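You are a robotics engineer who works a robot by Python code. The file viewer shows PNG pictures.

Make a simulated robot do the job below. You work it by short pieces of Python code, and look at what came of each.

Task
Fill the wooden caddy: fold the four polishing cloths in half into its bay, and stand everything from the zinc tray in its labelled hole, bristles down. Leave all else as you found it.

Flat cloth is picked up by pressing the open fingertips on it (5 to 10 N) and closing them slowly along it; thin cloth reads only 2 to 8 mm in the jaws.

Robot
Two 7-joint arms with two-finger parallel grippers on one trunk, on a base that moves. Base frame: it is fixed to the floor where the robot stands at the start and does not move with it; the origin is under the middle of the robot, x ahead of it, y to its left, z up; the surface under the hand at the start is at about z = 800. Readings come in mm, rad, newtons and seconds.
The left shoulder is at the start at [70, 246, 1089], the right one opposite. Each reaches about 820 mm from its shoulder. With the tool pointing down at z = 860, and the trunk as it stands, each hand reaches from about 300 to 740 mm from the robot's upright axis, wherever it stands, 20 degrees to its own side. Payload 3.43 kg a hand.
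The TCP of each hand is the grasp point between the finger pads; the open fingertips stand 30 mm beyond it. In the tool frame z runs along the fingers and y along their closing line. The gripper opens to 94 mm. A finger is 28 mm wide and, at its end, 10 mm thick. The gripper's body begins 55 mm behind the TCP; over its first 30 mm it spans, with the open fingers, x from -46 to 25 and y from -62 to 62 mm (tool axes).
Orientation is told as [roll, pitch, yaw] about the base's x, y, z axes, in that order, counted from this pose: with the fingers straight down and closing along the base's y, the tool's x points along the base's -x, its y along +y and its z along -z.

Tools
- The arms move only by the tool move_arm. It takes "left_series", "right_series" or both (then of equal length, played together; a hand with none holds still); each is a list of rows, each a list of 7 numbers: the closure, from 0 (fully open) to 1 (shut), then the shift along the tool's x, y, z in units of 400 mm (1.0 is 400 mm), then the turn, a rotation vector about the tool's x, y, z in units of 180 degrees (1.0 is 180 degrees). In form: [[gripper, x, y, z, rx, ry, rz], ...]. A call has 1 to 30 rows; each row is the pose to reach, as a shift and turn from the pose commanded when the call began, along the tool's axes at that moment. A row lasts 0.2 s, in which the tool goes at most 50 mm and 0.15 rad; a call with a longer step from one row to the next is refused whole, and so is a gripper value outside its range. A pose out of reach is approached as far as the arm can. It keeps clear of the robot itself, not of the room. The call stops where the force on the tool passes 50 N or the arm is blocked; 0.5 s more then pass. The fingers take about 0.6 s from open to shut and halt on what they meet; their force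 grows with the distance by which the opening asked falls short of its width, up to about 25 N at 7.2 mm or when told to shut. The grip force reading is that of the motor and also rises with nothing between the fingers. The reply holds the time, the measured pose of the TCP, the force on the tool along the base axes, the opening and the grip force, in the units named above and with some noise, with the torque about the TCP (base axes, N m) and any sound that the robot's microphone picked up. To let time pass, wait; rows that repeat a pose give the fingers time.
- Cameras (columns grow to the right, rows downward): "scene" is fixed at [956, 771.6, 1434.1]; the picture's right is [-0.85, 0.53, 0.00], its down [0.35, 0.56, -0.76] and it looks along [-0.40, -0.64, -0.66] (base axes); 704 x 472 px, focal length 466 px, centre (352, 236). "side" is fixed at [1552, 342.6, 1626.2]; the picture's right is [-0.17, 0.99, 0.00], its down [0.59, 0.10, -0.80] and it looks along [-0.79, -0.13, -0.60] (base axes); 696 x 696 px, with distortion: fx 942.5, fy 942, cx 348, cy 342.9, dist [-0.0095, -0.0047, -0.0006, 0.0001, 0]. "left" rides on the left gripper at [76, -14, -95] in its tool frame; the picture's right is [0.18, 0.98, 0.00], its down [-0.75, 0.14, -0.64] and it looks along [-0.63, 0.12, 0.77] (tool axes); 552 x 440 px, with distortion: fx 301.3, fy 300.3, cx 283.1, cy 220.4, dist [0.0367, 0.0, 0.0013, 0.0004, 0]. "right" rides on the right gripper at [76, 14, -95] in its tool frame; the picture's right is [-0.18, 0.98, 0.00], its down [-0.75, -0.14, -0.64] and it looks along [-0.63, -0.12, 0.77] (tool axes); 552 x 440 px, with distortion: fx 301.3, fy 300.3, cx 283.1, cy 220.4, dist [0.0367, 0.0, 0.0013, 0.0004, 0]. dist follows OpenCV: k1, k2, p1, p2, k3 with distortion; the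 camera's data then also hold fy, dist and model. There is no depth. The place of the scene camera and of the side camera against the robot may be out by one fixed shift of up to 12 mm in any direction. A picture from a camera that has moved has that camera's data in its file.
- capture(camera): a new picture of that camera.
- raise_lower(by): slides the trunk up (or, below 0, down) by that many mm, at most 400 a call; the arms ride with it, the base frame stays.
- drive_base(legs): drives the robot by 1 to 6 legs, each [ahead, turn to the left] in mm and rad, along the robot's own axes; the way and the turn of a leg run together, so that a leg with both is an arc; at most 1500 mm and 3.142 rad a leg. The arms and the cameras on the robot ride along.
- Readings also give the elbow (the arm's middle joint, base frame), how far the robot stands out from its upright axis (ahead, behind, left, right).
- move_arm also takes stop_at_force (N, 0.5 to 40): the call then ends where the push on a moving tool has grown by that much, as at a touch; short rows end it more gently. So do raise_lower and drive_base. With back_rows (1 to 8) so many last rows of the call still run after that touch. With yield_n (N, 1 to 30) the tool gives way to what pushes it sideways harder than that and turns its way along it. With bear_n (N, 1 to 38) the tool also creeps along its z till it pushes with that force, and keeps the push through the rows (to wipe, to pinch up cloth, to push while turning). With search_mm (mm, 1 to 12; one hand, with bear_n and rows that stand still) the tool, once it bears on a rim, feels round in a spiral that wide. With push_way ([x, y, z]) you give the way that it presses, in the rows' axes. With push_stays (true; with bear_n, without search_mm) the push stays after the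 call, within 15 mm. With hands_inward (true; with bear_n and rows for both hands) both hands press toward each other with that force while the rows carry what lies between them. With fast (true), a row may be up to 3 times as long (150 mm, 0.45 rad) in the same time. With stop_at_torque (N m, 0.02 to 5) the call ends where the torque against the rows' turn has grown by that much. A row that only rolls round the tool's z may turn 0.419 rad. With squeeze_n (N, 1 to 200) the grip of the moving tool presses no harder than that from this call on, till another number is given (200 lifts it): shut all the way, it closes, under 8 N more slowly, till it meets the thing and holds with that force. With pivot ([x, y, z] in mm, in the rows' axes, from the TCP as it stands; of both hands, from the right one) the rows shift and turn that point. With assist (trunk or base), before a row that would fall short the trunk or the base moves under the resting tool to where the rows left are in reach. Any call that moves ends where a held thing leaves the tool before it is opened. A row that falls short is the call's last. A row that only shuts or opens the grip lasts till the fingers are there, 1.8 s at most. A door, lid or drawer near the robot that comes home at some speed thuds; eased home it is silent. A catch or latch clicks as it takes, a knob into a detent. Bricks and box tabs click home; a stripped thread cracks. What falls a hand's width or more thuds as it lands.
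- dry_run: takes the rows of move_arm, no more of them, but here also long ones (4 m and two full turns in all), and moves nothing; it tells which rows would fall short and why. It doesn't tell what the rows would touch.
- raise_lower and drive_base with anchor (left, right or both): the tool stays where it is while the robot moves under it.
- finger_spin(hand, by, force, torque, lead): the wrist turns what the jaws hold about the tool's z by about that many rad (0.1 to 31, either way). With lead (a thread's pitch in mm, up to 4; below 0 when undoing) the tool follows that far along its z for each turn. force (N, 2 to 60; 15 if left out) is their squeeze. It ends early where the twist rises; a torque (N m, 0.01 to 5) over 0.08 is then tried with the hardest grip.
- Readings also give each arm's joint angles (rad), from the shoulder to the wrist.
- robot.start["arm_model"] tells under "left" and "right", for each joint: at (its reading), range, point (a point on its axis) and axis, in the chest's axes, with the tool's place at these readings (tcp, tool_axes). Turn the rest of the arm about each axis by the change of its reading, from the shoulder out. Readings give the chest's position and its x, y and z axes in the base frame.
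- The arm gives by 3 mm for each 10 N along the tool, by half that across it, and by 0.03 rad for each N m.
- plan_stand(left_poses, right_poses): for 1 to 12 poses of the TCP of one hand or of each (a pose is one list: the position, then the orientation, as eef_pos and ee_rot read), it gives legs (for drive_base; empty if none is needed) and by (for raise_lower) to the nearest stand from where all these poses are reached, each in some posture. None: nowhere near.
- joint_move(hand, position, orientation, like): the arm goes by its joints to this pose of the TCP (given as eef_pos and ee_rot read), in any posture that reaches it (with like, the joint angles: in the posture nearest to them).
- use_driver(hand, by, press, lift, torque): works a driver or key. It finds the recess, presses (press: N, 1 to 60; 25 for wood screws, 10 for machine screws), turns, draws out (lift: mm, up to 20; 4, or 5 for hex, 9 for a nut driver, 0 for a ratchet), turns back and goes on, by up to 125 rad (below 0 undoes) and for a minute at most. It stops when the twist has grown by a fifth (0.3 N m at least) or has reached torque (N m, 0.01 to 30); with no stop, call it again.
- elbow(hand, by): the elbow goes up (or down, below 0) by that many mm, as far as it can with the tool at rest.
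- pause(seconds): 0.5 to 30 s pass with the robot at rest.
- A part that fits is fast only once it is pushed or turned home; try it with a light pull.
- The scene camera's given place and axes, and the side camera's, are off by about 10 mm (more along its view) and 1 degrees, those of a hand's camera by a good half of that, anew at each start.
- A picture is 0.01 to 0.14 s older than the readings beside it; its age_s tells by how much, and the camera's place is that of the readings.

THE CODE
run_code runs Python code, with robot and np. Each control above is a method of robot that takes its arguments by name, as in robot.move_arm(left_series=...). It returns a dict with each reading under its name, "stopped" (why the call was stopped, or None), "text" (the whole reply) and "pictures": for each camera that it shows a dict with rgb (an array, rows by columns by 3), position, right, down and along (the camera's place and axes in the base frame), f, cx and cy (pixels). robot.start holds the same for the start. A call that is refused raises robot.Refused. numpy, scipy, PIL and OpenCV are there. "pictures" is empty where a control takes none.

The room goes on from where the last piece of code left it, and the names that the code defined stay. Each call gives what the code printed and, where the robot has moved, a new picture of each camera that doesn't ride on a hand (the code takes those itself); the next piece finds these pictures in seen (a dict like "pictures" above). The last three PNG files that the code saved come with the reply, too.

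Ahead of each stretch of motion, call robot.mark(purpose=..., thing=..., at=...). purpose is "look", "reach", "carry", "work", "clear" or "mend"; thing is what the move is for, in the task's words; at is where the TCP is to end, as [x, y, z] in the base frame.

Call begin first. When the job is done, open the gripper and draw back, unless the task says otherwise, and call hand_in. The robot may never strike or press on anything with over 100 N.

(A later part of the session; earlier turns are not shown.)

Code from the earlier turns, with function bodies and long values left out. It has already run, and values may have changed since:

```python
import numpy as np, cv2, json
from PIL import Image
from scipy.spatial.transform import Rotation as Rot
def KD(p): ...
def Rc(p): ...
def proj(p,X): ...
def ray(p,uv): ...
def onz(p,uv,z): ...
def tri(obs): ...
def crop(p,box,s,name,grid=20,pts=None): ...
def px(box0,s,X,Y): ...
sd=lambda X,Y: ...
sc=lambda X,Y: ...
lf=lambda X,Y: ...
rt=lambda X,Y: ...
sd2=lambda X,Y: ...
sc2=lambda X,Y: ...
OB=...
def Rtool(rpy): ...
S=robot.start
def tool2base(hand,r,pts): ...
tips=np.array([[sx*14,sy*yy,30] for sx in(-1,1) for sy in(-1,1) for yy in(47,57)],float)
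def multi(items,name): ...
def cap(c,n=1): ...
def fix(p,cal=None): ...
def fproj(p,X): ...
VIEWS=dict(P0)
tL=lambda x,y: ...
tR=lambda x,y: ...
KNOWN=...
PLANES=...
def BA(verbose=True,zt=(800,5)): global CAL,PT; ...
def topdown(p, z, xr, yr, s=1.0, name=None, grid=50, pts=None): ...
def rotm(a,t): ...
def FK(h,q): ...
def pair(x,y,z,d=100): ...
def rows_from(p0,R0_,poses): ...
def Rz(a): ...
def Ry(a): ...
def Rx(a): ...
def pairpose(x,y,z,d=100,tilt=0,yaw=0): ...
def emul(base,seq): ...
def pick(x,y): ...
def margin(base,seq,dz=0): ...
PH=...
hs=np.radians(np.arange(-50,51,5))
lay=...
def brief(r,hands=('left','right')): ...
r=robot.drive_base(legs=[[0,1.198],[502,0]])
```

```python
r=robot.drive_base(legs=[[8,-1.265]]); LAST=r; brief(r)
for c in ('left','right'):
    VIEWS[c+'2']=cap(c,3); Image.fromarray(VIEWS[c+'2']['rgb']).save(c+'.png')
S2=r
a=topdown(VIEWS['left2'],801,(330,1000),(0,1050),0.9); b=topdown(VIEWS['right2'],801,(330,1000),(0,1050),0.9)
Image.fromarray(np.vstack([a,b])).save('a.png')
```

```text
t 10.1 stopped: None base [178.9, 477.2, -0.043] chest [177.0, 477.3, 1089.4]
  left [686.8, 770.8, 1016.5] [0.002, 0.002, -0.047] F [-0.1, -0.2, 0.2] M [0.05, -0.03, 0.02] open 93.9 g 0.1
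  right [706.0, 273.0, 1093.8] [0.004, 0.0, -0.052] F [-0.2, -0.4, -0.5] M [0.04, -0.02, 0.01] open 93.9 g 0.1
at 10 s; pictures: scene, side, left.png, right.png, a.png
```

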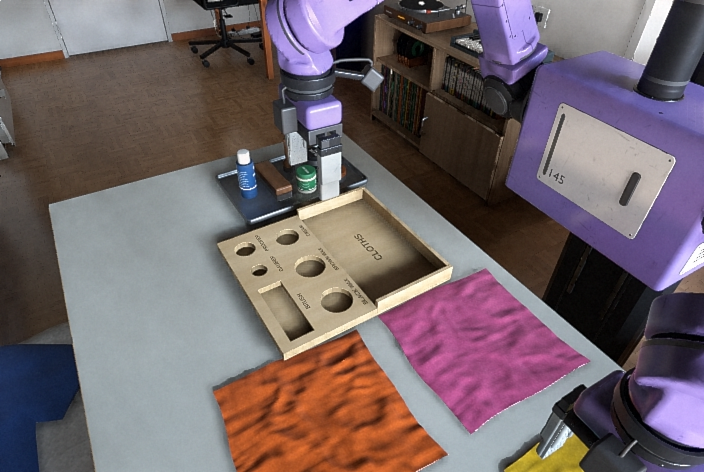

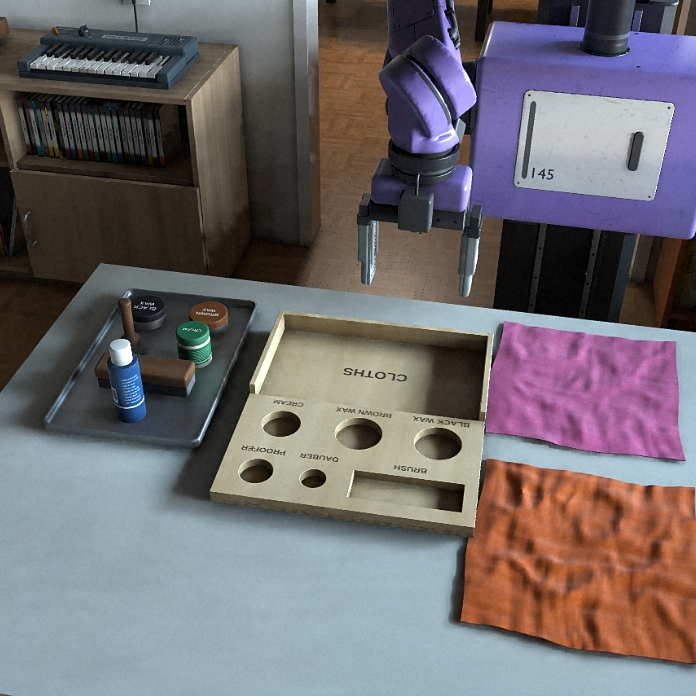

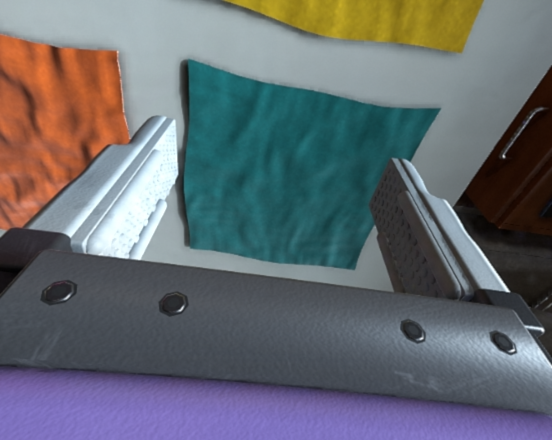

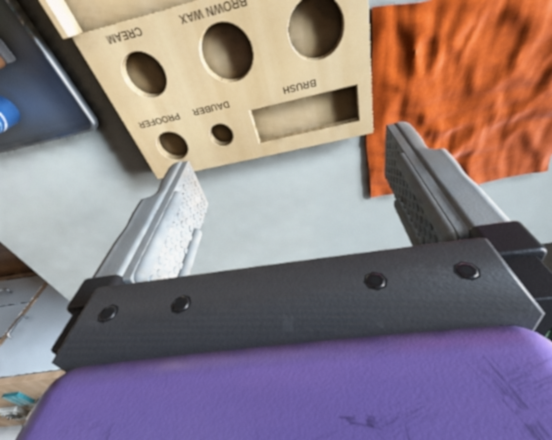

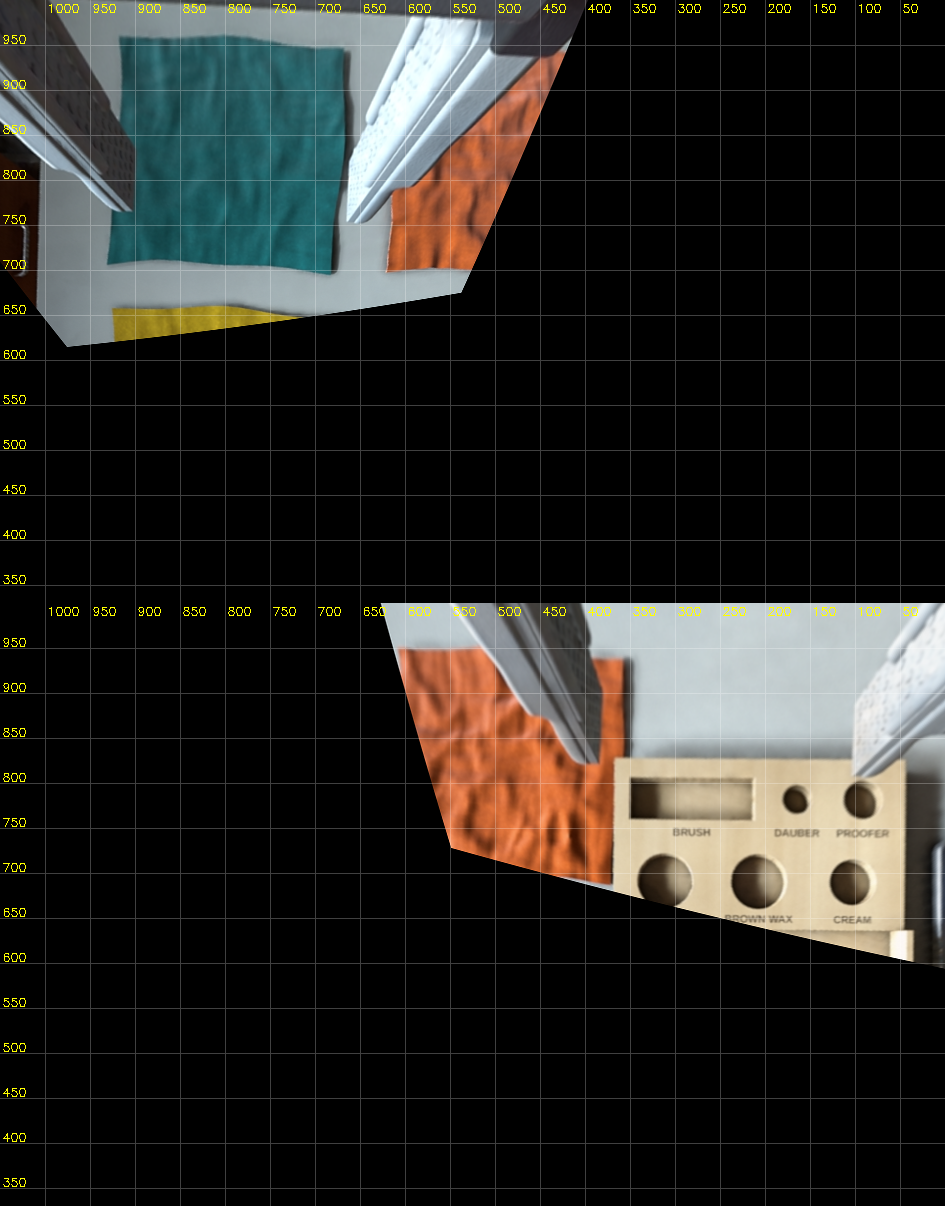

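```python
VIEWS['scene2']=cap('scene',3); VIEWS['side2']=cap('side',3)
crop(VIEWS['right2'],(60,0,400,205),4,'a.png',pts=proj(fix(VIEWS['right2']),[PT[k] for k in PLANES['deck']+['or10','or00']]))
T2=tool2base('right',S2,tips)
multi([(VIEWS['side2'],(345,215,495,305),6,proj(fix(VIEWS['side2']),T2)),(VIEWS['scene2'],(275,125,355,210),7,proj(fix(VIEWS['scene2']),T2))],'b.png')
```

```text
at 10 s; pictures: a.png, b.png
```

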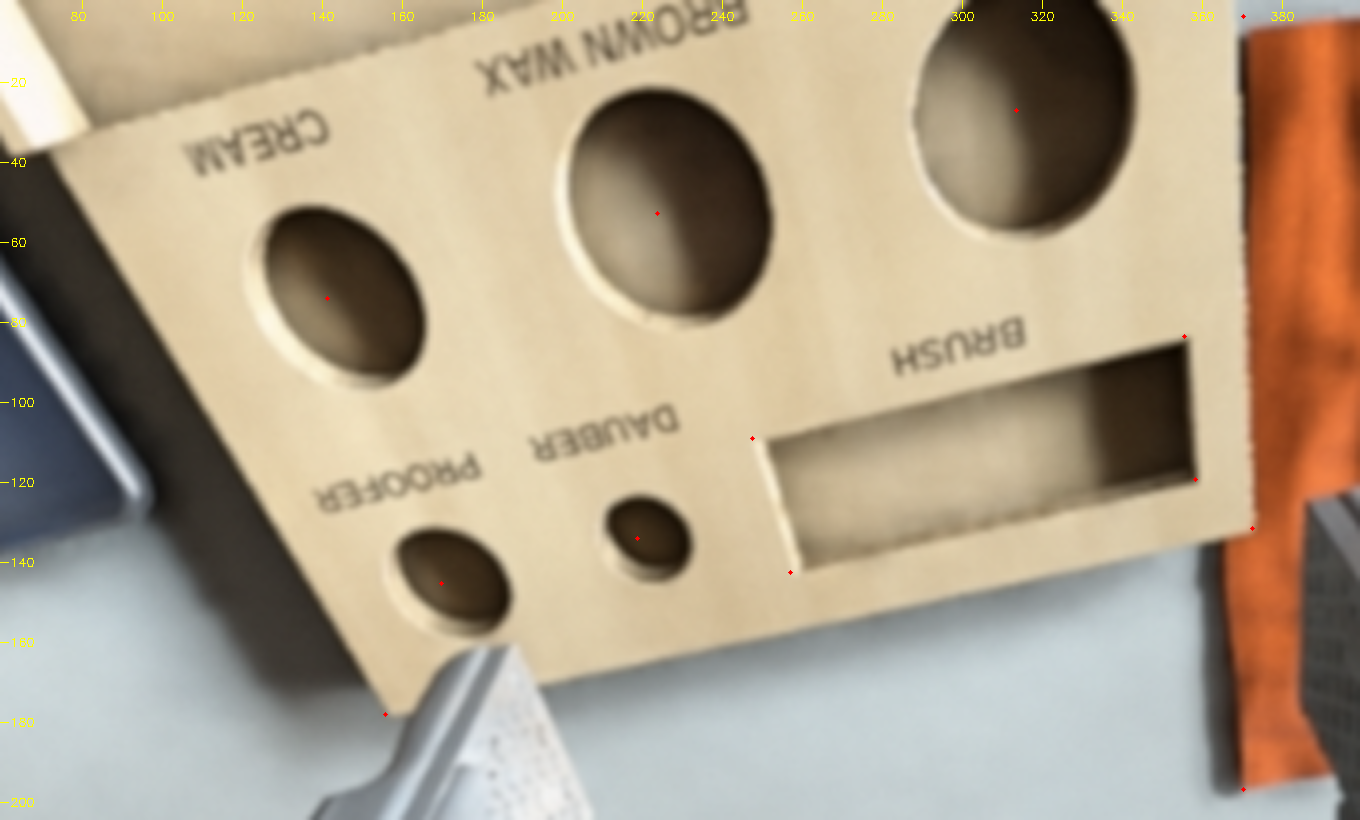

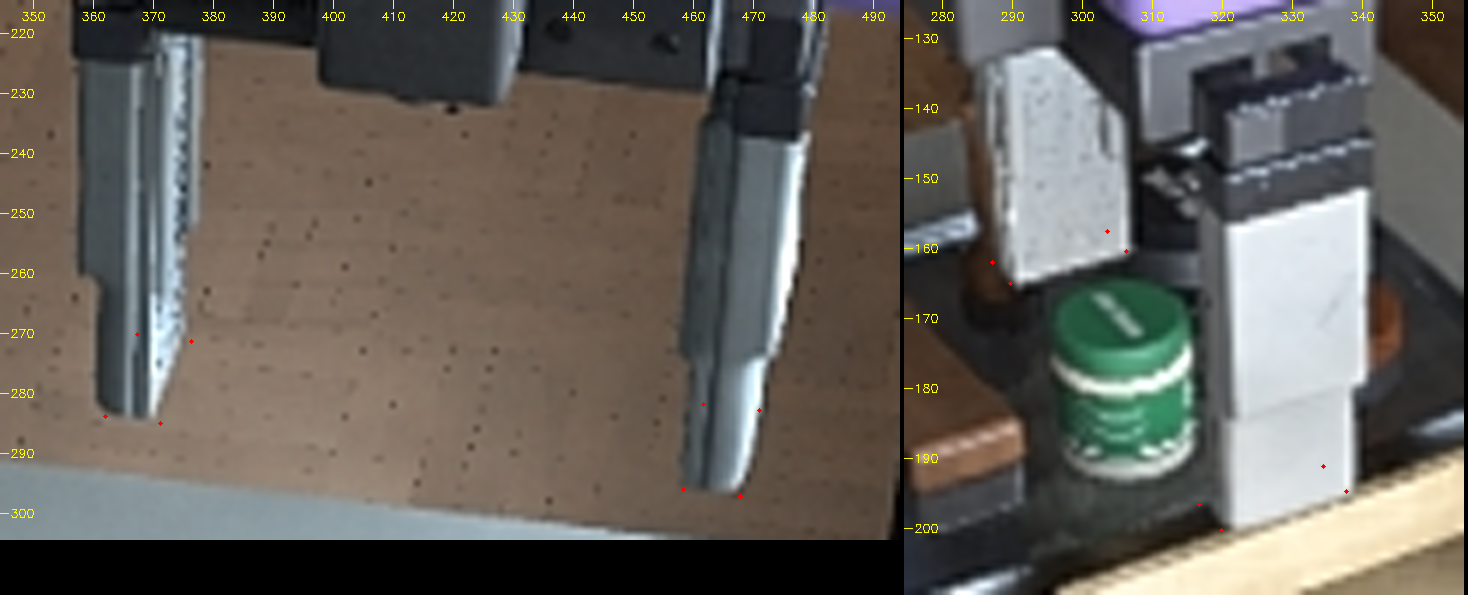

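```python
r2=lambda X,Y:px((60,0),4,X,Y)
for k,uv in {'s00':r2(753,441),'s01':r2(1188,340),'s11':r2(1198,481),'s10':r2(792,574),'d11':r2(1254,531),'d10':r2(388,718),'hcream':r2(328,300),'hbrown':r2(659,214),'hproof':r2(444,584),'hdaub':r2(643,541),'or10':r2(1244,789)}.items(): OB[k]['right2']=uv
t2=lambda x,y:tool2base('right',S2,[x,y,30])[0]
KNOWN+=[('side',t2(-14,-47),px((345,215),6,153,419),1),('side',t2(-14,47),px((345,215),6,683,490),1),('scene',t2(-14,-47),px((275,125),7,1012-904,284),1),('scene',t2(14,-47),px((275,125),7,1130-904,252),1)]
OB['teal01']={'right1':(172.3,137.5),'left2':(440.5,108.5)}
OB['teal11']={'right1':(48,203.5),'left2':(355,269)}
OB['yel11']={'right1':(198,116),'left2':(462,53)}
OB['or01']={'scene':(446,454.5),'left2':(118.5,50.5)}
# bay floor corner and inner wall corners
OB['f00']={'side':sd(363,138),'scene':sc(789,121)}
OB['wi00']={'side':sd(357,72),'scene':sc(791,72)}
OB['wi01']={'side':sd(1173,163),'scene':sc(1207,454),'left':lf(1017,168)}
PLANES['wall']+=['wi00','wi01']
BA()
```

```text
scene [ 0.18  0.85 -0.34] [ -2.    4.6 -29.6]
side [-0.2  -0.04 -0.3 ] [-0.3  4.3 -1.7]
left [-0.63 -0.38 -0.18] [1.3 2.6 5.3]
right [-0.26 -0.48 -0.06] [-1.4  4.4 -5.5]
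w00 [463.6  57.  834.1] {'side': [0.3, -0.1], 'scene': [-0.4, -0.4]}
w01 [466.7 366.1 834.1] {'side': [0.3, -0.4], 'scene': [-0.7, 0.2], 'left': [-0.0, -0.1]}
d10 [817.   53.8 818.5] {'side': [-0.0, 0.3], 'scene': [-0.0, -0.1], 'right2': [-0.0, -0.3]}
d11 [819.2 363.9 818.5] {'side': [0.0, -0.1], 'scene': [-0.3, 0.1], 'right2': [-0.0, -0.2]}
s00 [752.4 214.7 818.5] {'side': [0.0, -0.2], 'scene': [-0.1, 0.4], 'left': [-0.4, 0.0], 'right2': [0.2, -0.1]}
s01 [754.7 347.7 818.5] {'side': [0.0, 0.2], 'scene': [-0.1, 0.1], 'left': [0.1, 0.1], 'right2': [-0.3, -0.2]}
s11 [798.4 347.5 818.5] {'side': [0.1, 0.0], 'scene': [0.1, 0.1], 'right2': [-0.1, 0.1]}
s10 [797.9 213.3 818.4] {'side': [0.2, 0.2], 'scene': [-0.0, -0.6], 'right2': [0.1, 0.0]}
hcream [686.  108.6 818.5] {'side': [-0.4, -0.1], 'scene': [0.0, 0.1], 'right': [0.2, -0.1], 'right2': [0.2, 0.0]}
hbrown [687.3 208.9 818.5] {'side': [-0.2, -0.1], 'scene': [0.3, 0.1], 'right2': [0.1, 0.1]}
hblack [687.6 309.3 818.3] {'side': [0.0, -0.4], 'scene': [0.0, -0.2], 'left': [-0.0, 0.5]}
hproof [774.   98.2 818.4] {'side': [0.0, 0.2], 'scene': [0.7, 0.0], 'right': [-0.0, 0.4], 'right2': [-0.1, 0.1]}
hdaub [775.  168.5 818.5] {'side': [0.2, 0.3], 'scene': [0.1, 0.3], 'right2': [-0.4, 0.0]}
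tcream [558.4 -43.9 854.6] {'side': [0.0, -0.3], 'scene': [0.3, 0.4], 'right': [-0.1, 0.1]}
tbrown [479.7 -46.5 830.5] {'side': [0.0, 0.1], 'scene': [0.1, -0.2]}
tblack [ 480.6 -140.7  829.8] {'side': [0.0, 0.1], 'scene': [0.0, -0.1]}
tdaub [ 559.9 -136.2  892.3] {'side': [0.4, 0.2], 'scene': [-0.2, -0.4], 'right': [-0.2, 0.0]}
tproof [684.9 -92.4 917.2] {'side': [-0.2, 0.1], 'scene': [0.2, -0.1], 'right': [0.1, 0.0]}
pink00 [384.5 382.3 800. ] {'side': [-0.1, -0.3], 'scene': [-0.1, 0.4]}
pink01 [395.8 630.9 801.8] {'side': [0.2, 0.5], 'scene': [0.2, -0.7]}
pink11 [646.1 616.4 800.5] {'side': [-0.1, -0.2], 'scene': [-0.1, 0.3]}
or00 [684.6 371.8 798.2] {'side': [-0.1, -0.3], 'scene': [-0.1, 0.4]}
or10 [936.2 357.9 803.1] {'side': [-0.8, -0.9], 'scene': [-0.0, 1.8], 'right2': [0.2, 0.2]}
tab00 [ 338.9 -273.1  800.8] {'side': [-0.1, -0.3], 'scene': [-0.1, 0.6]}
teal01 [707.3 933.  799.7] {'right1': [0.0, -0.1], 'left2': [0.0, 0.0]}
teal11 [952.7 916.7 805.9] {'right1': [-0.1, 0.3], 'left2': [-0.0, -0.3]}
yel11 [658.3 928.7 797.5] {'right1': [-0.2, 0.6], 'left2': [-0.2, -0.4]}
or01 [697.8 622.1 801.3] {'scene': [0.4, 1.2], 'left2': [-0.8, -0.0]}
f00 [470.5  65.6 806.1] {'side': [-0.0, -0.0], 'scene': [-0.0, 0.0]}
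wi00 [469.2  64.3 834.1] {'side': [0.1, 0.3], 'scene': [0.1, -0.6]}
wi01 [474.1 358.  834.2] {'side': [-0.7, 0.6], 'scene': [0.1, 0.0], 'left': [0.3, -0.1]}
[('side', [0.8, 0.4]), ('side', [-0.5, -0.3]), ('side', [-0.1, 0.2]), ('side', [0.5, -0.7]), ('side', [-1.1, -0.2]), ('scene', [-0.1, -0.3]), ('scene', [-0.2, -0.7]), ('scene', [-1.2, -0.6]), ('scene', [1.2, -0.1]), ('scene', [-0.5, 0.1]), ('tool_left', [1.3, -0.7]), ('tool_left', [0.9, 1.4]), ('tool_left', [-1.2, -1.2]), ('tool_left', [-1.2, 0.4]), ('tool_right', [0.2, -0.5]), ('tool_right', [0.4, 1.5]), ('tool_right', [0.6, 0.1]), ('tool_right', [-0.2, -3.2]), ('side', [0.7, 0.3]), ('side', [-0.5, -0.7]), ('scene', [0.2, -0.0]), ('scene', [-0.1, 0.0])]
at 10 s; pictures: none, as the robot has not moved
```

```python
a=topdown(VIEWS['side2'],802.5,(370,670),(350,650),2.5,grid=25); b=topdown(VIEWS['scene2'],802.5,(370,670),(350,650),2.5,grid=25)
Image.fromarray(np.hstack([a,b])).save('a.png')
a=topdown(VIEWS['side2'],818.7,(440,830),(40,380),2.2,grid=25); b=topdown(VIEWS['scene2'],818.7,(440,830),(40,380),2.2,grid=25)
Image.fromarray(np.hstack([a,b])).save('b.png')
```

```text
at 10 s; pictures: a.png, b.png
```

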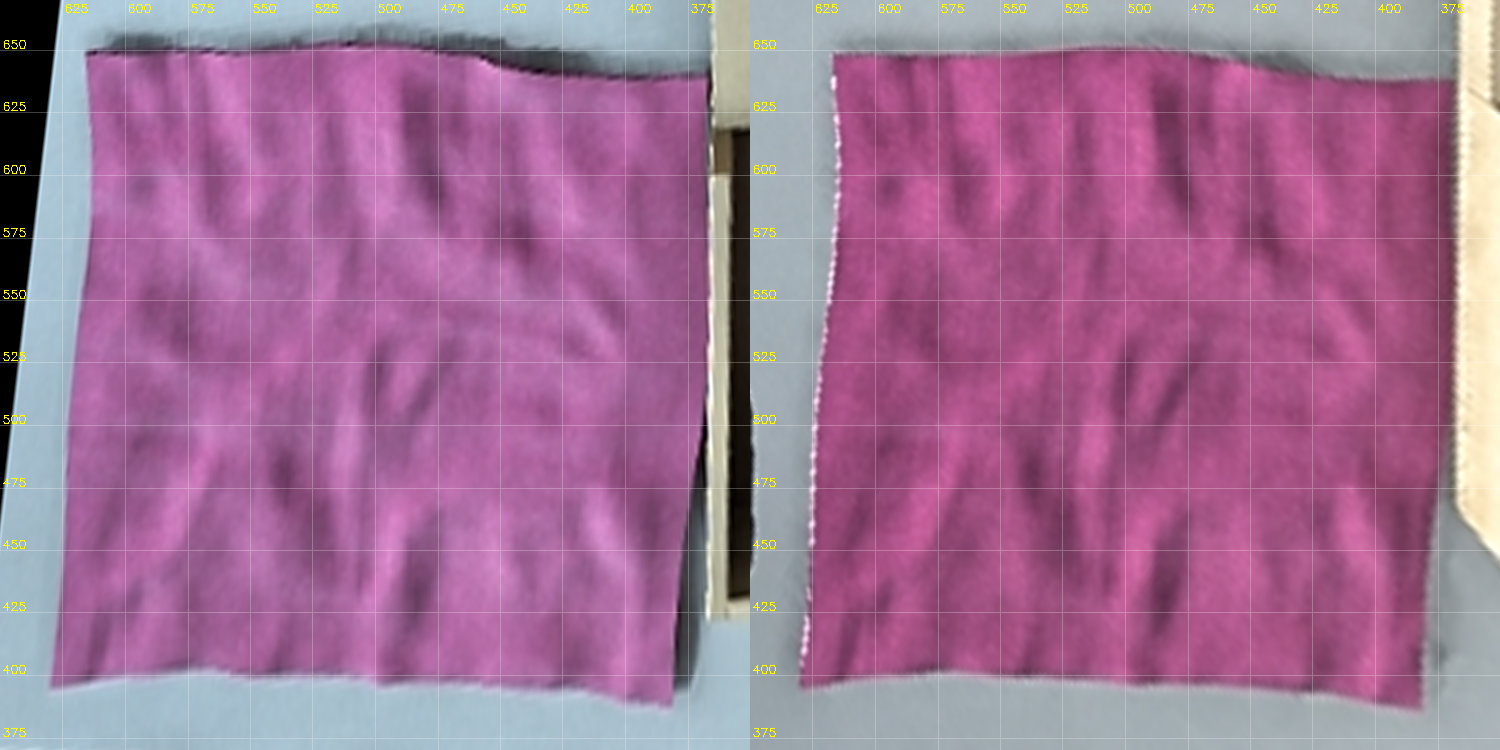

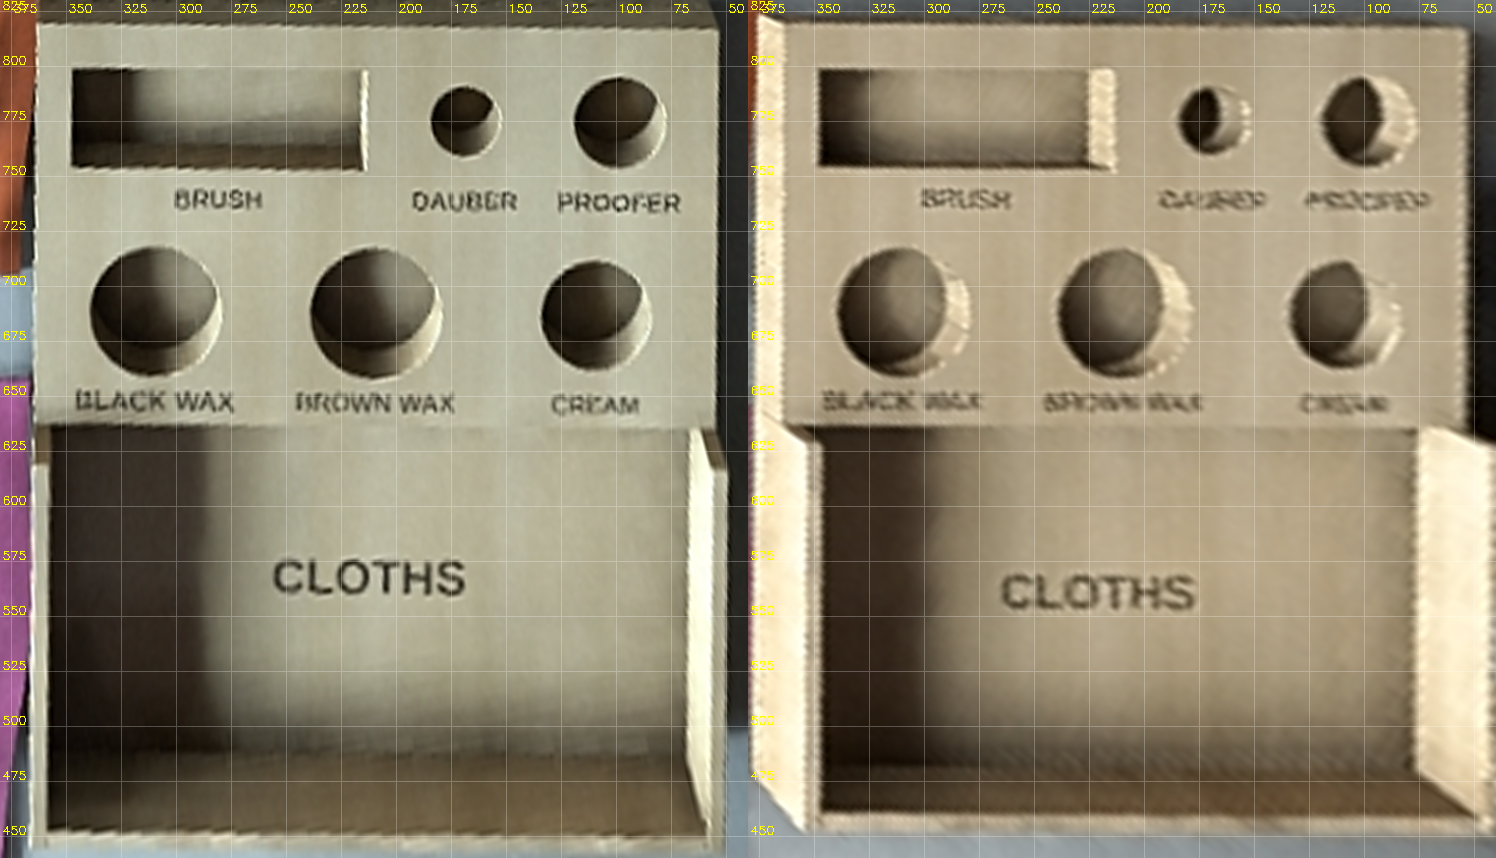

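```python
from scipy.interpolate import PchipInterpolator
from scipy.spatial.transform import Slerp
HANDS=('left','right')
CMD={}
def sync(r,hands=HANDS):
    for h in hands:
        g=CMD[h][0] if h in CMD else 0.0
        CMD[h]=(g,np.array(r[h+'_eef_pos'],float),Rtool(r[h+'_ee_rot']))
sync(LAST)
def plan(ways,step=40,rstep=0.125,ease=(True,True),nmin=2):
    # ways: {hand:[(closure,pos,R),...]}, the same number for each hand; a smooth path through them
    W={h:[CMD[h]]+[(g,np.array(p,float),R) for g,p,R in w] for h,w in ways.items()}
    n=len(next(iter(W.values())))
    seg=[max(max(np.linalg.norm(w[i+1][1]-w[i][1])/step,Rot.from_matrix(w[i][2].T@w[i+1][2]).magnitude()/rstep,abs(w[i+1][0]-w[i][0])*3,0.2) for w in W.values()) for i in range(n-1)]
    T=np.r_[0,np.cumsum(seg)]
    N=max(nmin,int(np.ceil(T[-1]+1.0*ease[0]+1.0*ease[1])))
    while True:
        v=np.ones(N)
        if ease[0] and N>3: v[0]=0.35; v[1]=0.75
        if ease[1] and N>3: v[-1]=0.3; v[-2]=min(v[-2],0.7)
        t=np.minimum(np.cumsum(v)/v.sum()*T[-1],T[-1]); out={}; ok=True
        for h,w in W.items():
            P=PchipInterpolator(T,np.array([x[1] for x in w]))(t); G=np.interp(t,T,[x[0] for x in w])
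            Rs=Slerp(T,Rot.from_matrix([x[2] for x in w]))(t).as_matrix()
            out[h]=list(zip(G,P,Rs))
            PP=np.vstack([w[0][1],P]); RR=[w[0][2]]+list(Rs)
            if np.linalg.norm(np.diff(PP,axis=0),axis=1).max()>48.5 or max(Rot.from_matrix(a.T@b).magnitude() for a,b in zip(RR,RR[1:]))>0.146: ok=False
        if ok: return out
        N+=1
def series(paths): return {h+'_series':rows_from(CMD[h][1],CMD[h][2],p) for h,p in paths.items()}
def run(paths,show=True,**kw):
    global LAST
    N=len(next(iter(paths.values())))
    for i in range(0,N,30):
        part={h:p[i:i+30] for h,p in paths.items()}
        r=robot.move_arm(**series(part),**kw); LAST=r
        for h,p in part.items(): CMD[h]=p[-1]
        if r['stopped'] or 'bear_n' in kw: sync(r,list(part))
        if r['stopped']: break
    if show: brief(r,list(paths))
    return r
def dry(paths):
    N=len(next(iter(paths.values()))); idx=np.unique(np.linspace(0,N-1,min(N,30)).round().astype(int))
    return robot.dry_run(**series({h:[p[i] for i in idx] for h,p in paths.items()}))['text']
def two(*wp):  # each: (closure, pairpose)
    return {h:[(g,pp[i][0],pp[i][1]) for g,pp in wp] for i,h in enumerate(HANDS)}
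D=95; G50=0.47
pk=dict(x=519,y=496,yaw=-0.045,d=D)
paths=plan(two((G50,pairpose(z=885,**pk)),(G50,pairpose(z=839,**pk))))
t=dry(paths); print(len(paths['left']),t)
if t.startswith('every'):
    robot.mark(purpose='reach',thing='pink polishing cloth',at=[523,591,832])
    r=run(paths); print(r['left_joint angles'],r['right_joint angles'],r['left_elbow'],r['right_elbow'])
    L=cap('left');Rr=cap('right'); Image.fromarray(np.hstack([L['rgb'],Rr['rgb']])).save('a.png')
```

```text
16 every row is in reach
t 13.9 stopped: None base [178.9, 477.2, -0.041] chest [176.5, 477.2, 1089.7]
  left [523.0, 591.3, 839.0] [0.002, -0.002, -1.616] F [0.0, 0.3, 0.5] M [-0.03, 0.01, 0.0] open 49.9 g 0.0
  right [514.4, 401.4, 839.2] [0.002, 0.002, 1.522] F [0.1, -0.1, 0.0] M [0.04, 0.02, 0.01] open 49.6 g 0.0
  >> ["left joints allow a turn about the tool's z of: [3.316, -4.363]", "right joints allow a turn about the tool's z of: [2.443, -3.491]"]
[2.126, 0.695, 0.838, 2.34, -1.157, -1.215, 0.232] [2.37, 0.168, 0.721, 2.215, -0.866, -0.785, 0.075] [477.0, 878.0, 1197.0] [451.0, 189.0, 1281.0]
at 14 s; pictures: scene, side, a.png
```

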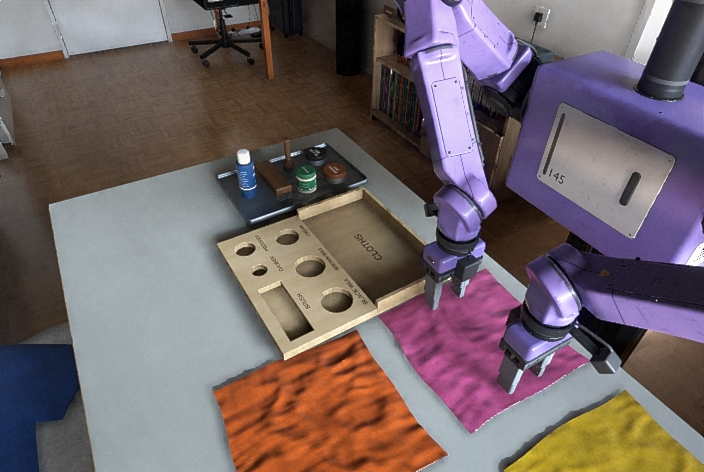

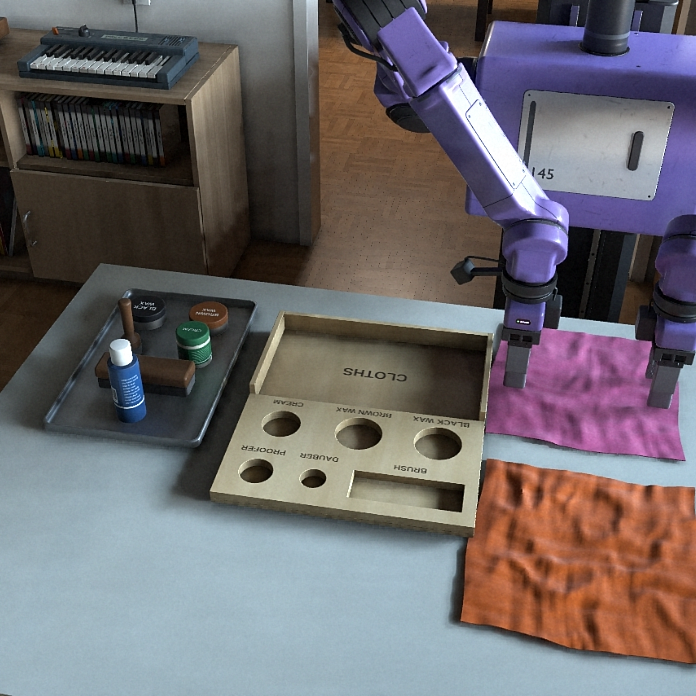

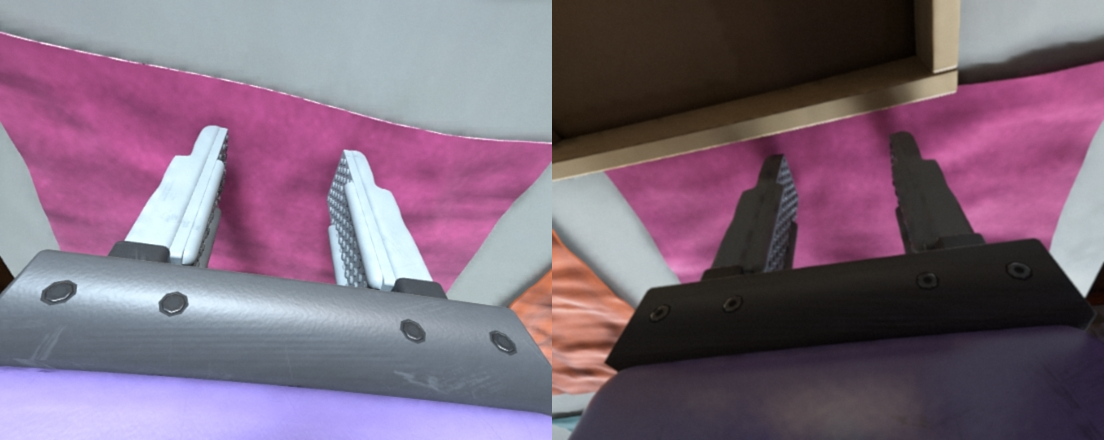

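```python
def still(gs,hands=HANDS): return {h:[(g,CMD[h][1],CMD[h][2]) for g in gs] for h in hands}
robot.mark(purpose='reach',thing='pink polishing cloth',at=[523,591,831])
r=run(still([G50]*7),bear_n=7)
if min(r['left_wrist_force'][2],r['right_wrist_force'][2],key=abs)!=0 and min(abs(r['left_wrist_force'][2]),abs(r['right_wrist_force'][2]))>4.5:
    r=run(still(list(np.linspace(G50,1,11)[1:])+[1]),bear_n=7)
L=cap('left');Rr=cap('right'); Image.fromarray(np.hstack([L['rgb'],Rr['rgb']])).save('a.png')
```

```text
t 15.8 stopped: None base [178.9, 477.2, -0.041] chest [176.0, 476.9, 1089.8]
  left [523.4, 591.1, 831.4] [0.002, 0.003, -1.618] F [0.5, 0.8, 7.6] M [0.15, 0.07, 0.02] open 49.9 g 0.0
  right [515.0, 401.3, 832.0] [0.0, 0.003, 1.524] F [1.7, -1.2, 9.6] M [-0.15, 0.02, 0.03] open 49.6 g 0.1
  >> ["left joints allow a turn about the tool's z of: [3.316, -4.363]", "right joints allow a turn about the tool's z of: [2.269, -3.491]"]
t 23.3 stopped: None base [178.9, 477.2, -0.041] chest [175.5, 477.1, 1089.8]
  left [522.4, 590.7, 831.3] [0.009, 0.0, -1.62] F [0.0, 1.2, 8.5] M [0.12, -0.06, 0.02] open 2.5 g 25.4
  right [513.5, 401.1, 832.0] [-0.002, 0.005, 1.524] F [-1.1, 0.6, 7.9] M [0.06, 0.1, -0.02] open 4.3 g 4.2
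  >> ["left joints allow a turn about the tool's z of: [3.316, -4.363]", "right joints allow a turn about the tool's z of: [2.269, -3.491]"]
at 23 s; pictures: scene, side, a.png
```

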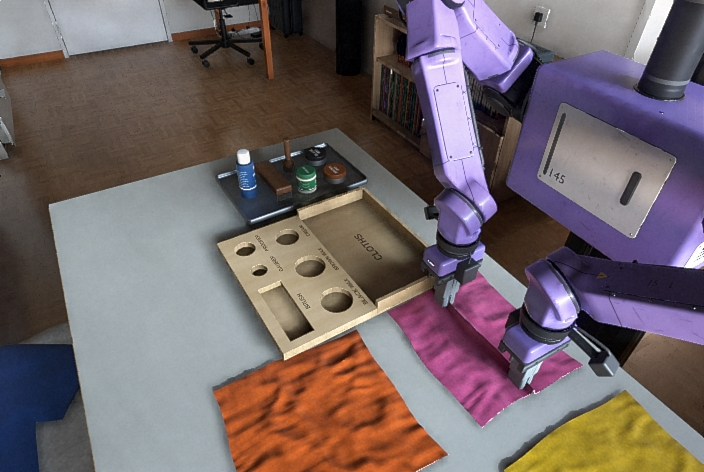

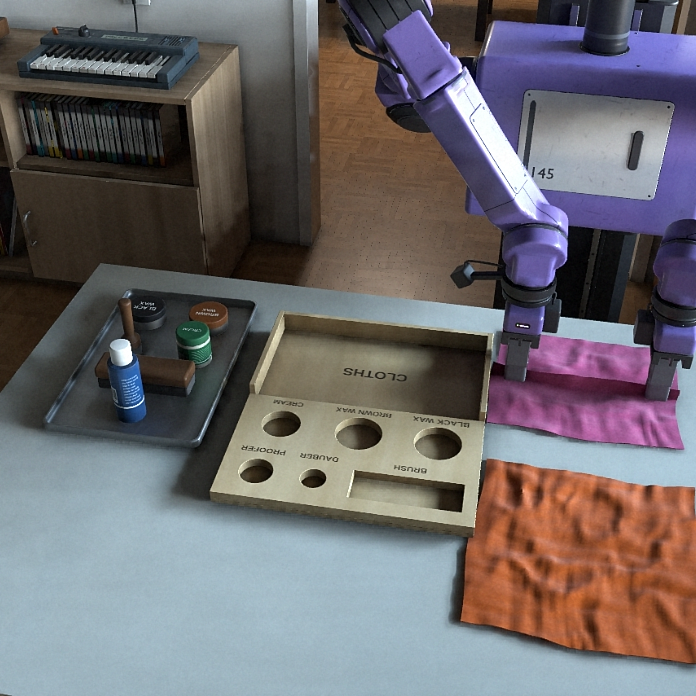

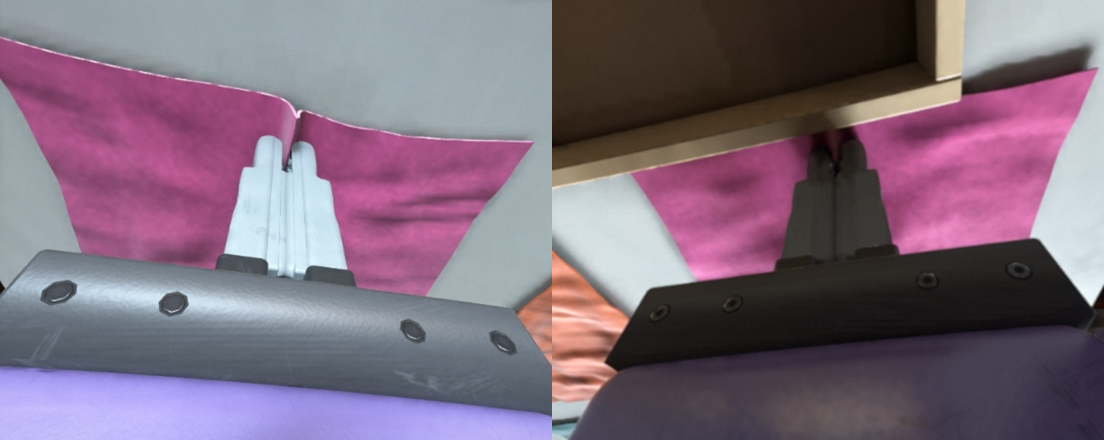

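```python
robot.mark(purpose='work',thing='pink polishing cloth',at=[519,585,985])
paths=plan(two((1,pairpose(519,496,900,D,0,-0.045)),(1,pairpose(519,490,985,D,0,-0.04))),step=28)
r=run(paths)
L=cap('left');Rr=cap('right'); Image.fromarray(np.hstack([L['rgb'],Rr['rgb']])).save('a.png')
```

```text
t 25.3 stopped: None base [178.9, 477.2, -0.041] chest [176.8, 476.9, 1089.3]
  left [524.8, 585.0, 982.2] [-0.003, 0.002, -1.609] F [0.1, -1.1, 0.0] M [0.0, 0.01, -0.01] open 2.5 g 25.3
  right [516.6, 393.9, 983.1] [0.0, -0.009, 1.532] F [-0.4, 0.9, -0.5] M [0.05, -0.08, 0.0] open 2.2 g 25.2
  >> ["left joints allow a turn about the tool's z of: [4.189, -3.491]", "right joints allow a turn about the tool's z of: [3.491, -4.189]"]
at 26 s; pictures: scene, side, a.png
```

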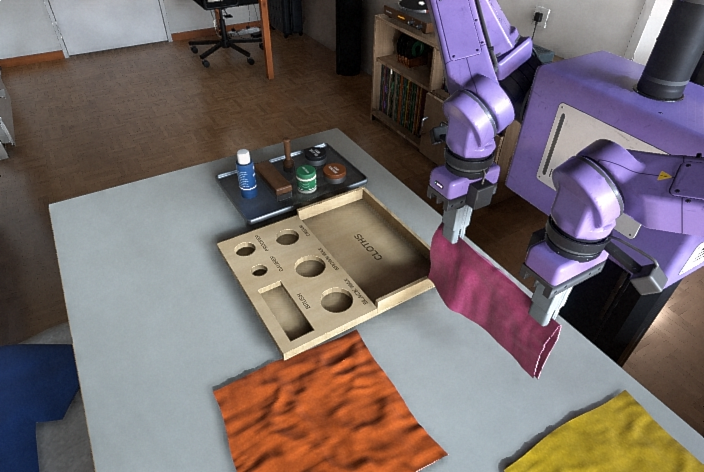

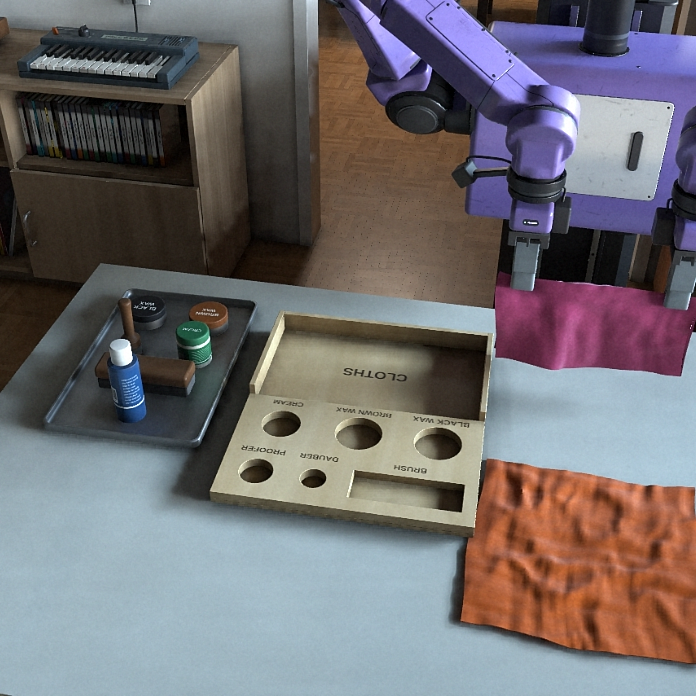

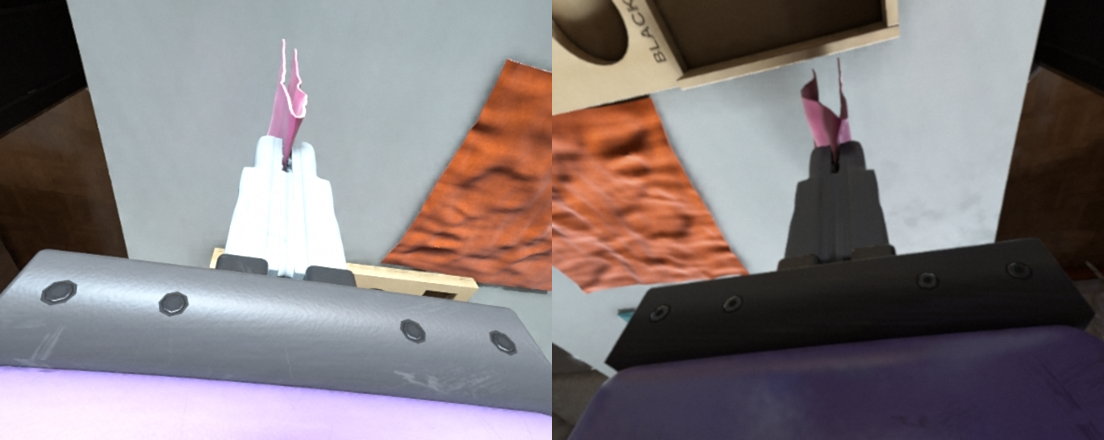

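```python
sc_=cap('scene',2); sd_=cap('side',2)
print('L far',tri([(fix(sc_),(537,378)),(fix(sd_),(682,375)),(fix(L),(296,49))]))
print('R far',tri([(fix(sd_),(496,355)),(fix(Rr),(261,69))]))
multi([(sc_,(410,200,580,390),4,None),(sd_,(480,250,696,390),4,None)],'a.png')
sync(LAST)
BY=211; BYAW=-0.008
lay=two((1,pairpose(505,400,985,D,0,-0.03)),(1,pairpose(486,270,982,D,0,BYAW)),(1,pairpose(478,BY,962,D,0,BYAW)),(1,pairpose(490,BY,938,D,0.05,BYAW)),(1,pairpose(550,BY,895,D,0.3,BYAW)),(1,pairpose(610,BY,845,D,0.5,BYAW)))
print(dry(plan(lay,step=28)))
```

```text
L far (array([528.09885542, 615.67521433, 844.51748196]), [array([-2.2, -0.5]), array([-0.3, -1.2]), array([-0.3, -5.4])])
R far (array([531.12126271, 372.66017425, 845.6444781 ]), [array([ 0.5, -0.1]), array([-0.3, -0.9])])
every row is in reach
at 26 s; pictures: scene, side, a.png
```

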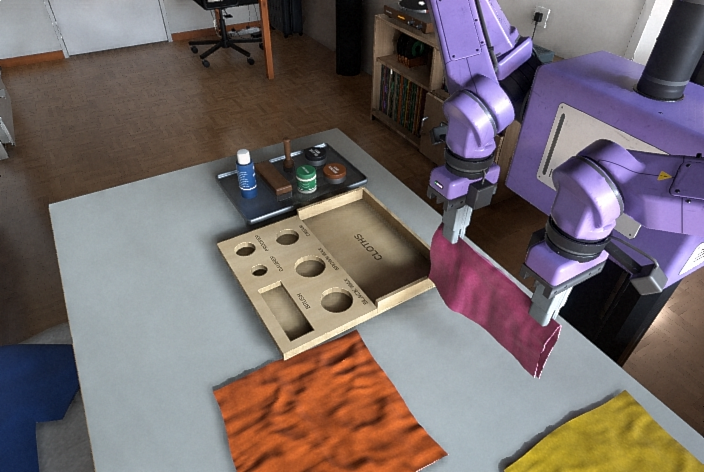

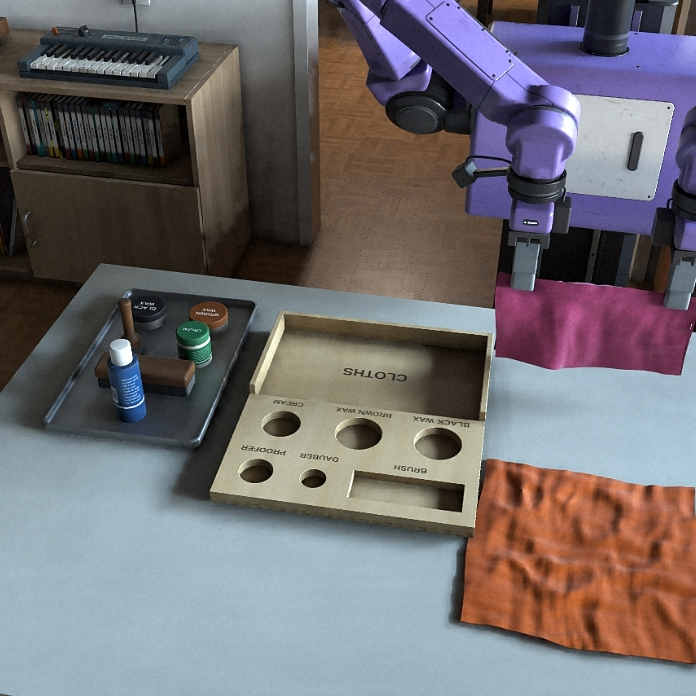

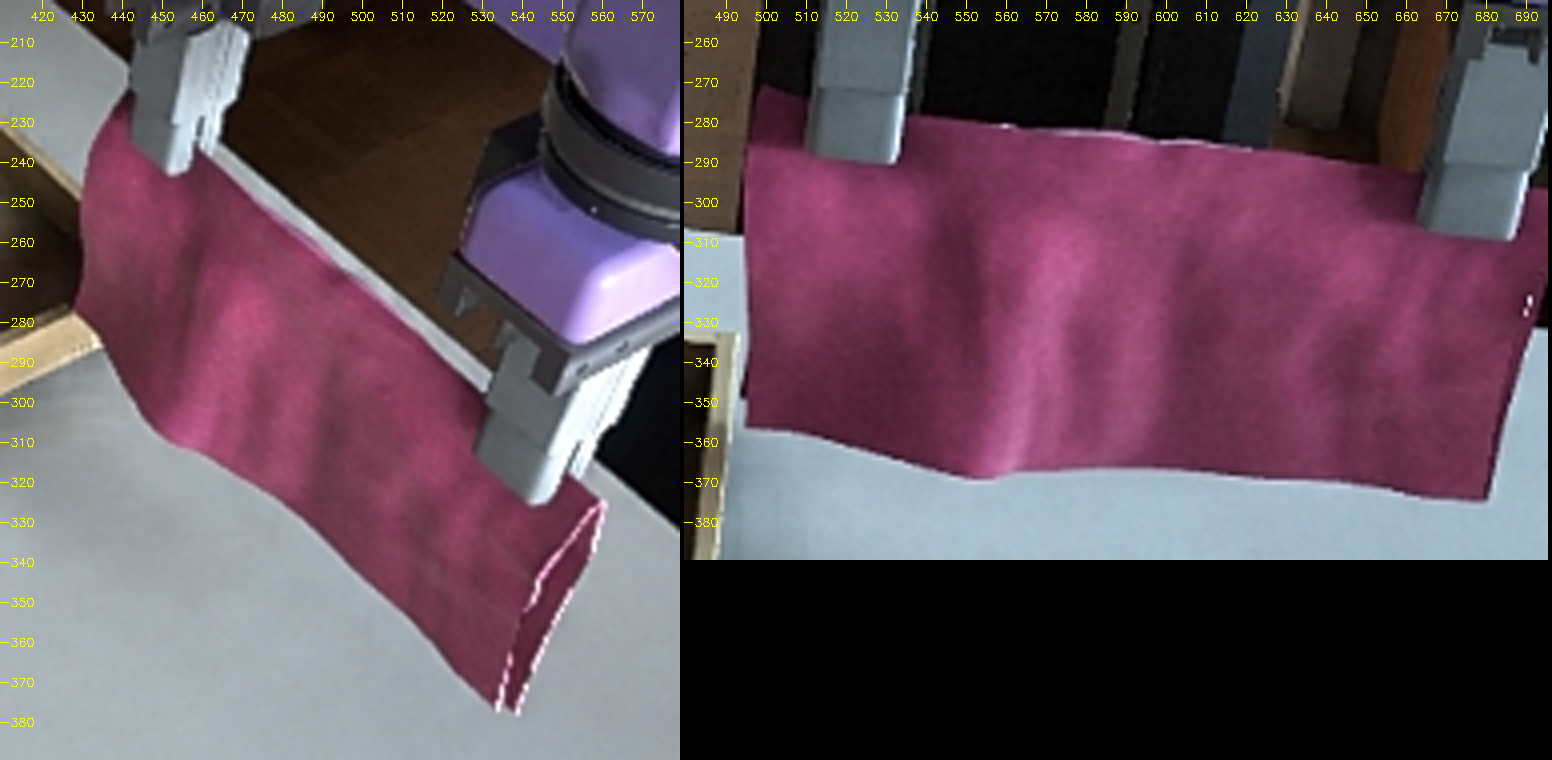

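```python
def plan(ways,step=40,rstep=0.125,ease=(True,True),nmin=2):
    W={h:[CMD[h]]+[(g,np.array(p,float),R) for g,p,R in w] for h,w in ways.items()}
    n=len(next(iter(W.values()))); st=np.broadcast_to(np.array(step,float),(n-1,))
    seg=[max(max(np.linalg.norm(w[i+1][1]-w[i][1])/st[i],Rot.from_matrix(w[i][2].T@w[i+1][2]).magnitude()/rstep,abs(w[i+1][0]-w[i][0])*3,0.2) for w in W.values()) for i in range(n-1)]
    T=np.r_[0,np.cumsum(seg)]
    N=max(nmin,int(np.ceil(T[-1]+1.0*ease[0]+1.0*ease[1])))
    while True:
        v=np.ones(N)
        if ease[0] and N>3: v[0]=0.35; v[1]=0.75
        if ease[1] and N>3: v[-1]=0.3; v[-2]=min(v[-2],0.7)
        t=np.minimum(np.cumsum(v)/v.sum()*T[-1],T[-1]); out={}; ok=True
        for h,w in W.items():
            P=PchipInterpolator(T,np.array([x[1] for x in w]))(t); G=np.clip(np.interp(t,T,[x[0] for x in w]),0,1)
            Rs=Slerp(T,Rot.from_matrix([x[2] for x in w]))(t).as_matrix()
            out[h]=list(zip(G,P,Rs))
            PP=np.vstack([w[0][1],P]); RR=[w[0][2]]+list(Rs)
            if np.linalg.norm(np.diff(PP,axis=0),axis=1).max()>48.5 or max(Rot.from_matrix(a.T@b).magnitude() for a,b in zip(RR,RR[1:]))>0.146: ok=False
        if ok: return out
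        N+=1
def tip(x,y,z,tilt,yaw=BYAW): return pairpose(x+30*np.sin(tilt),y,z+30*np.cos(tilt),D,tilt,yaw)
def laywp(y,dz=0,dx=0):
    return [(1,tip(484+dx,y,940+dz,0.0)),(1,tip(486+dx,y,918+dz,0.05)),(1,tip(513+dx,y,902+dz,0.15)),(1,tip(546+dx,y,874+dz,0.3)),(1,tip(575+dx,y,845+dz,0.43)),(1,tip(597+dx,y,821+dz,0.5))]
wp=[(1,pairpose(503,380,985,D,0,-0.03)),(1,pairpose(487,235,982,D,0,BYAW))]+laywp(208)
paths=plan(two(*wp),step=[40,40,18,16,18,18,18,15])
t=dry(paths); print(len(paths['left']),t)
if t.startswith('every'):
    robot.mark(purpose='carry',thing='pink polishing cloth',at=[612,303,847])
    r=run(paths)
    L=cap('left');Rr=cap('right'); Image.fromarray(np.hstack([L['rgb'],Rr['rgb']])).save('a.png')
```

```text
21 every row is in reach
t 30.9 stopped: None base [178.9, 477.2, -0.041] chest [176.5, 476.9, 1094.7]
  left [612.1, 303.6, 847.0] [-0.503, -0.005, -1.578] F [-0.7, 0.6, 0.0] M [-0.1, -0.12, 0.07] open 2.5 g 25.3
  right [610.4, 113.2, 848.0] [0.499, 0.0, 1.566] F [-1.4, -0.1, 1.6] M [0.02, -0.13, -0.02] open 2.2 g 25.0
  >> ["left joints allow a turn about the tool's z of: [3.316, -2.967]", "right joints allow a turn about the tool's z of: [4.712, -3.142]"]
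at 31 s; pictures: scene, side, a.png
```

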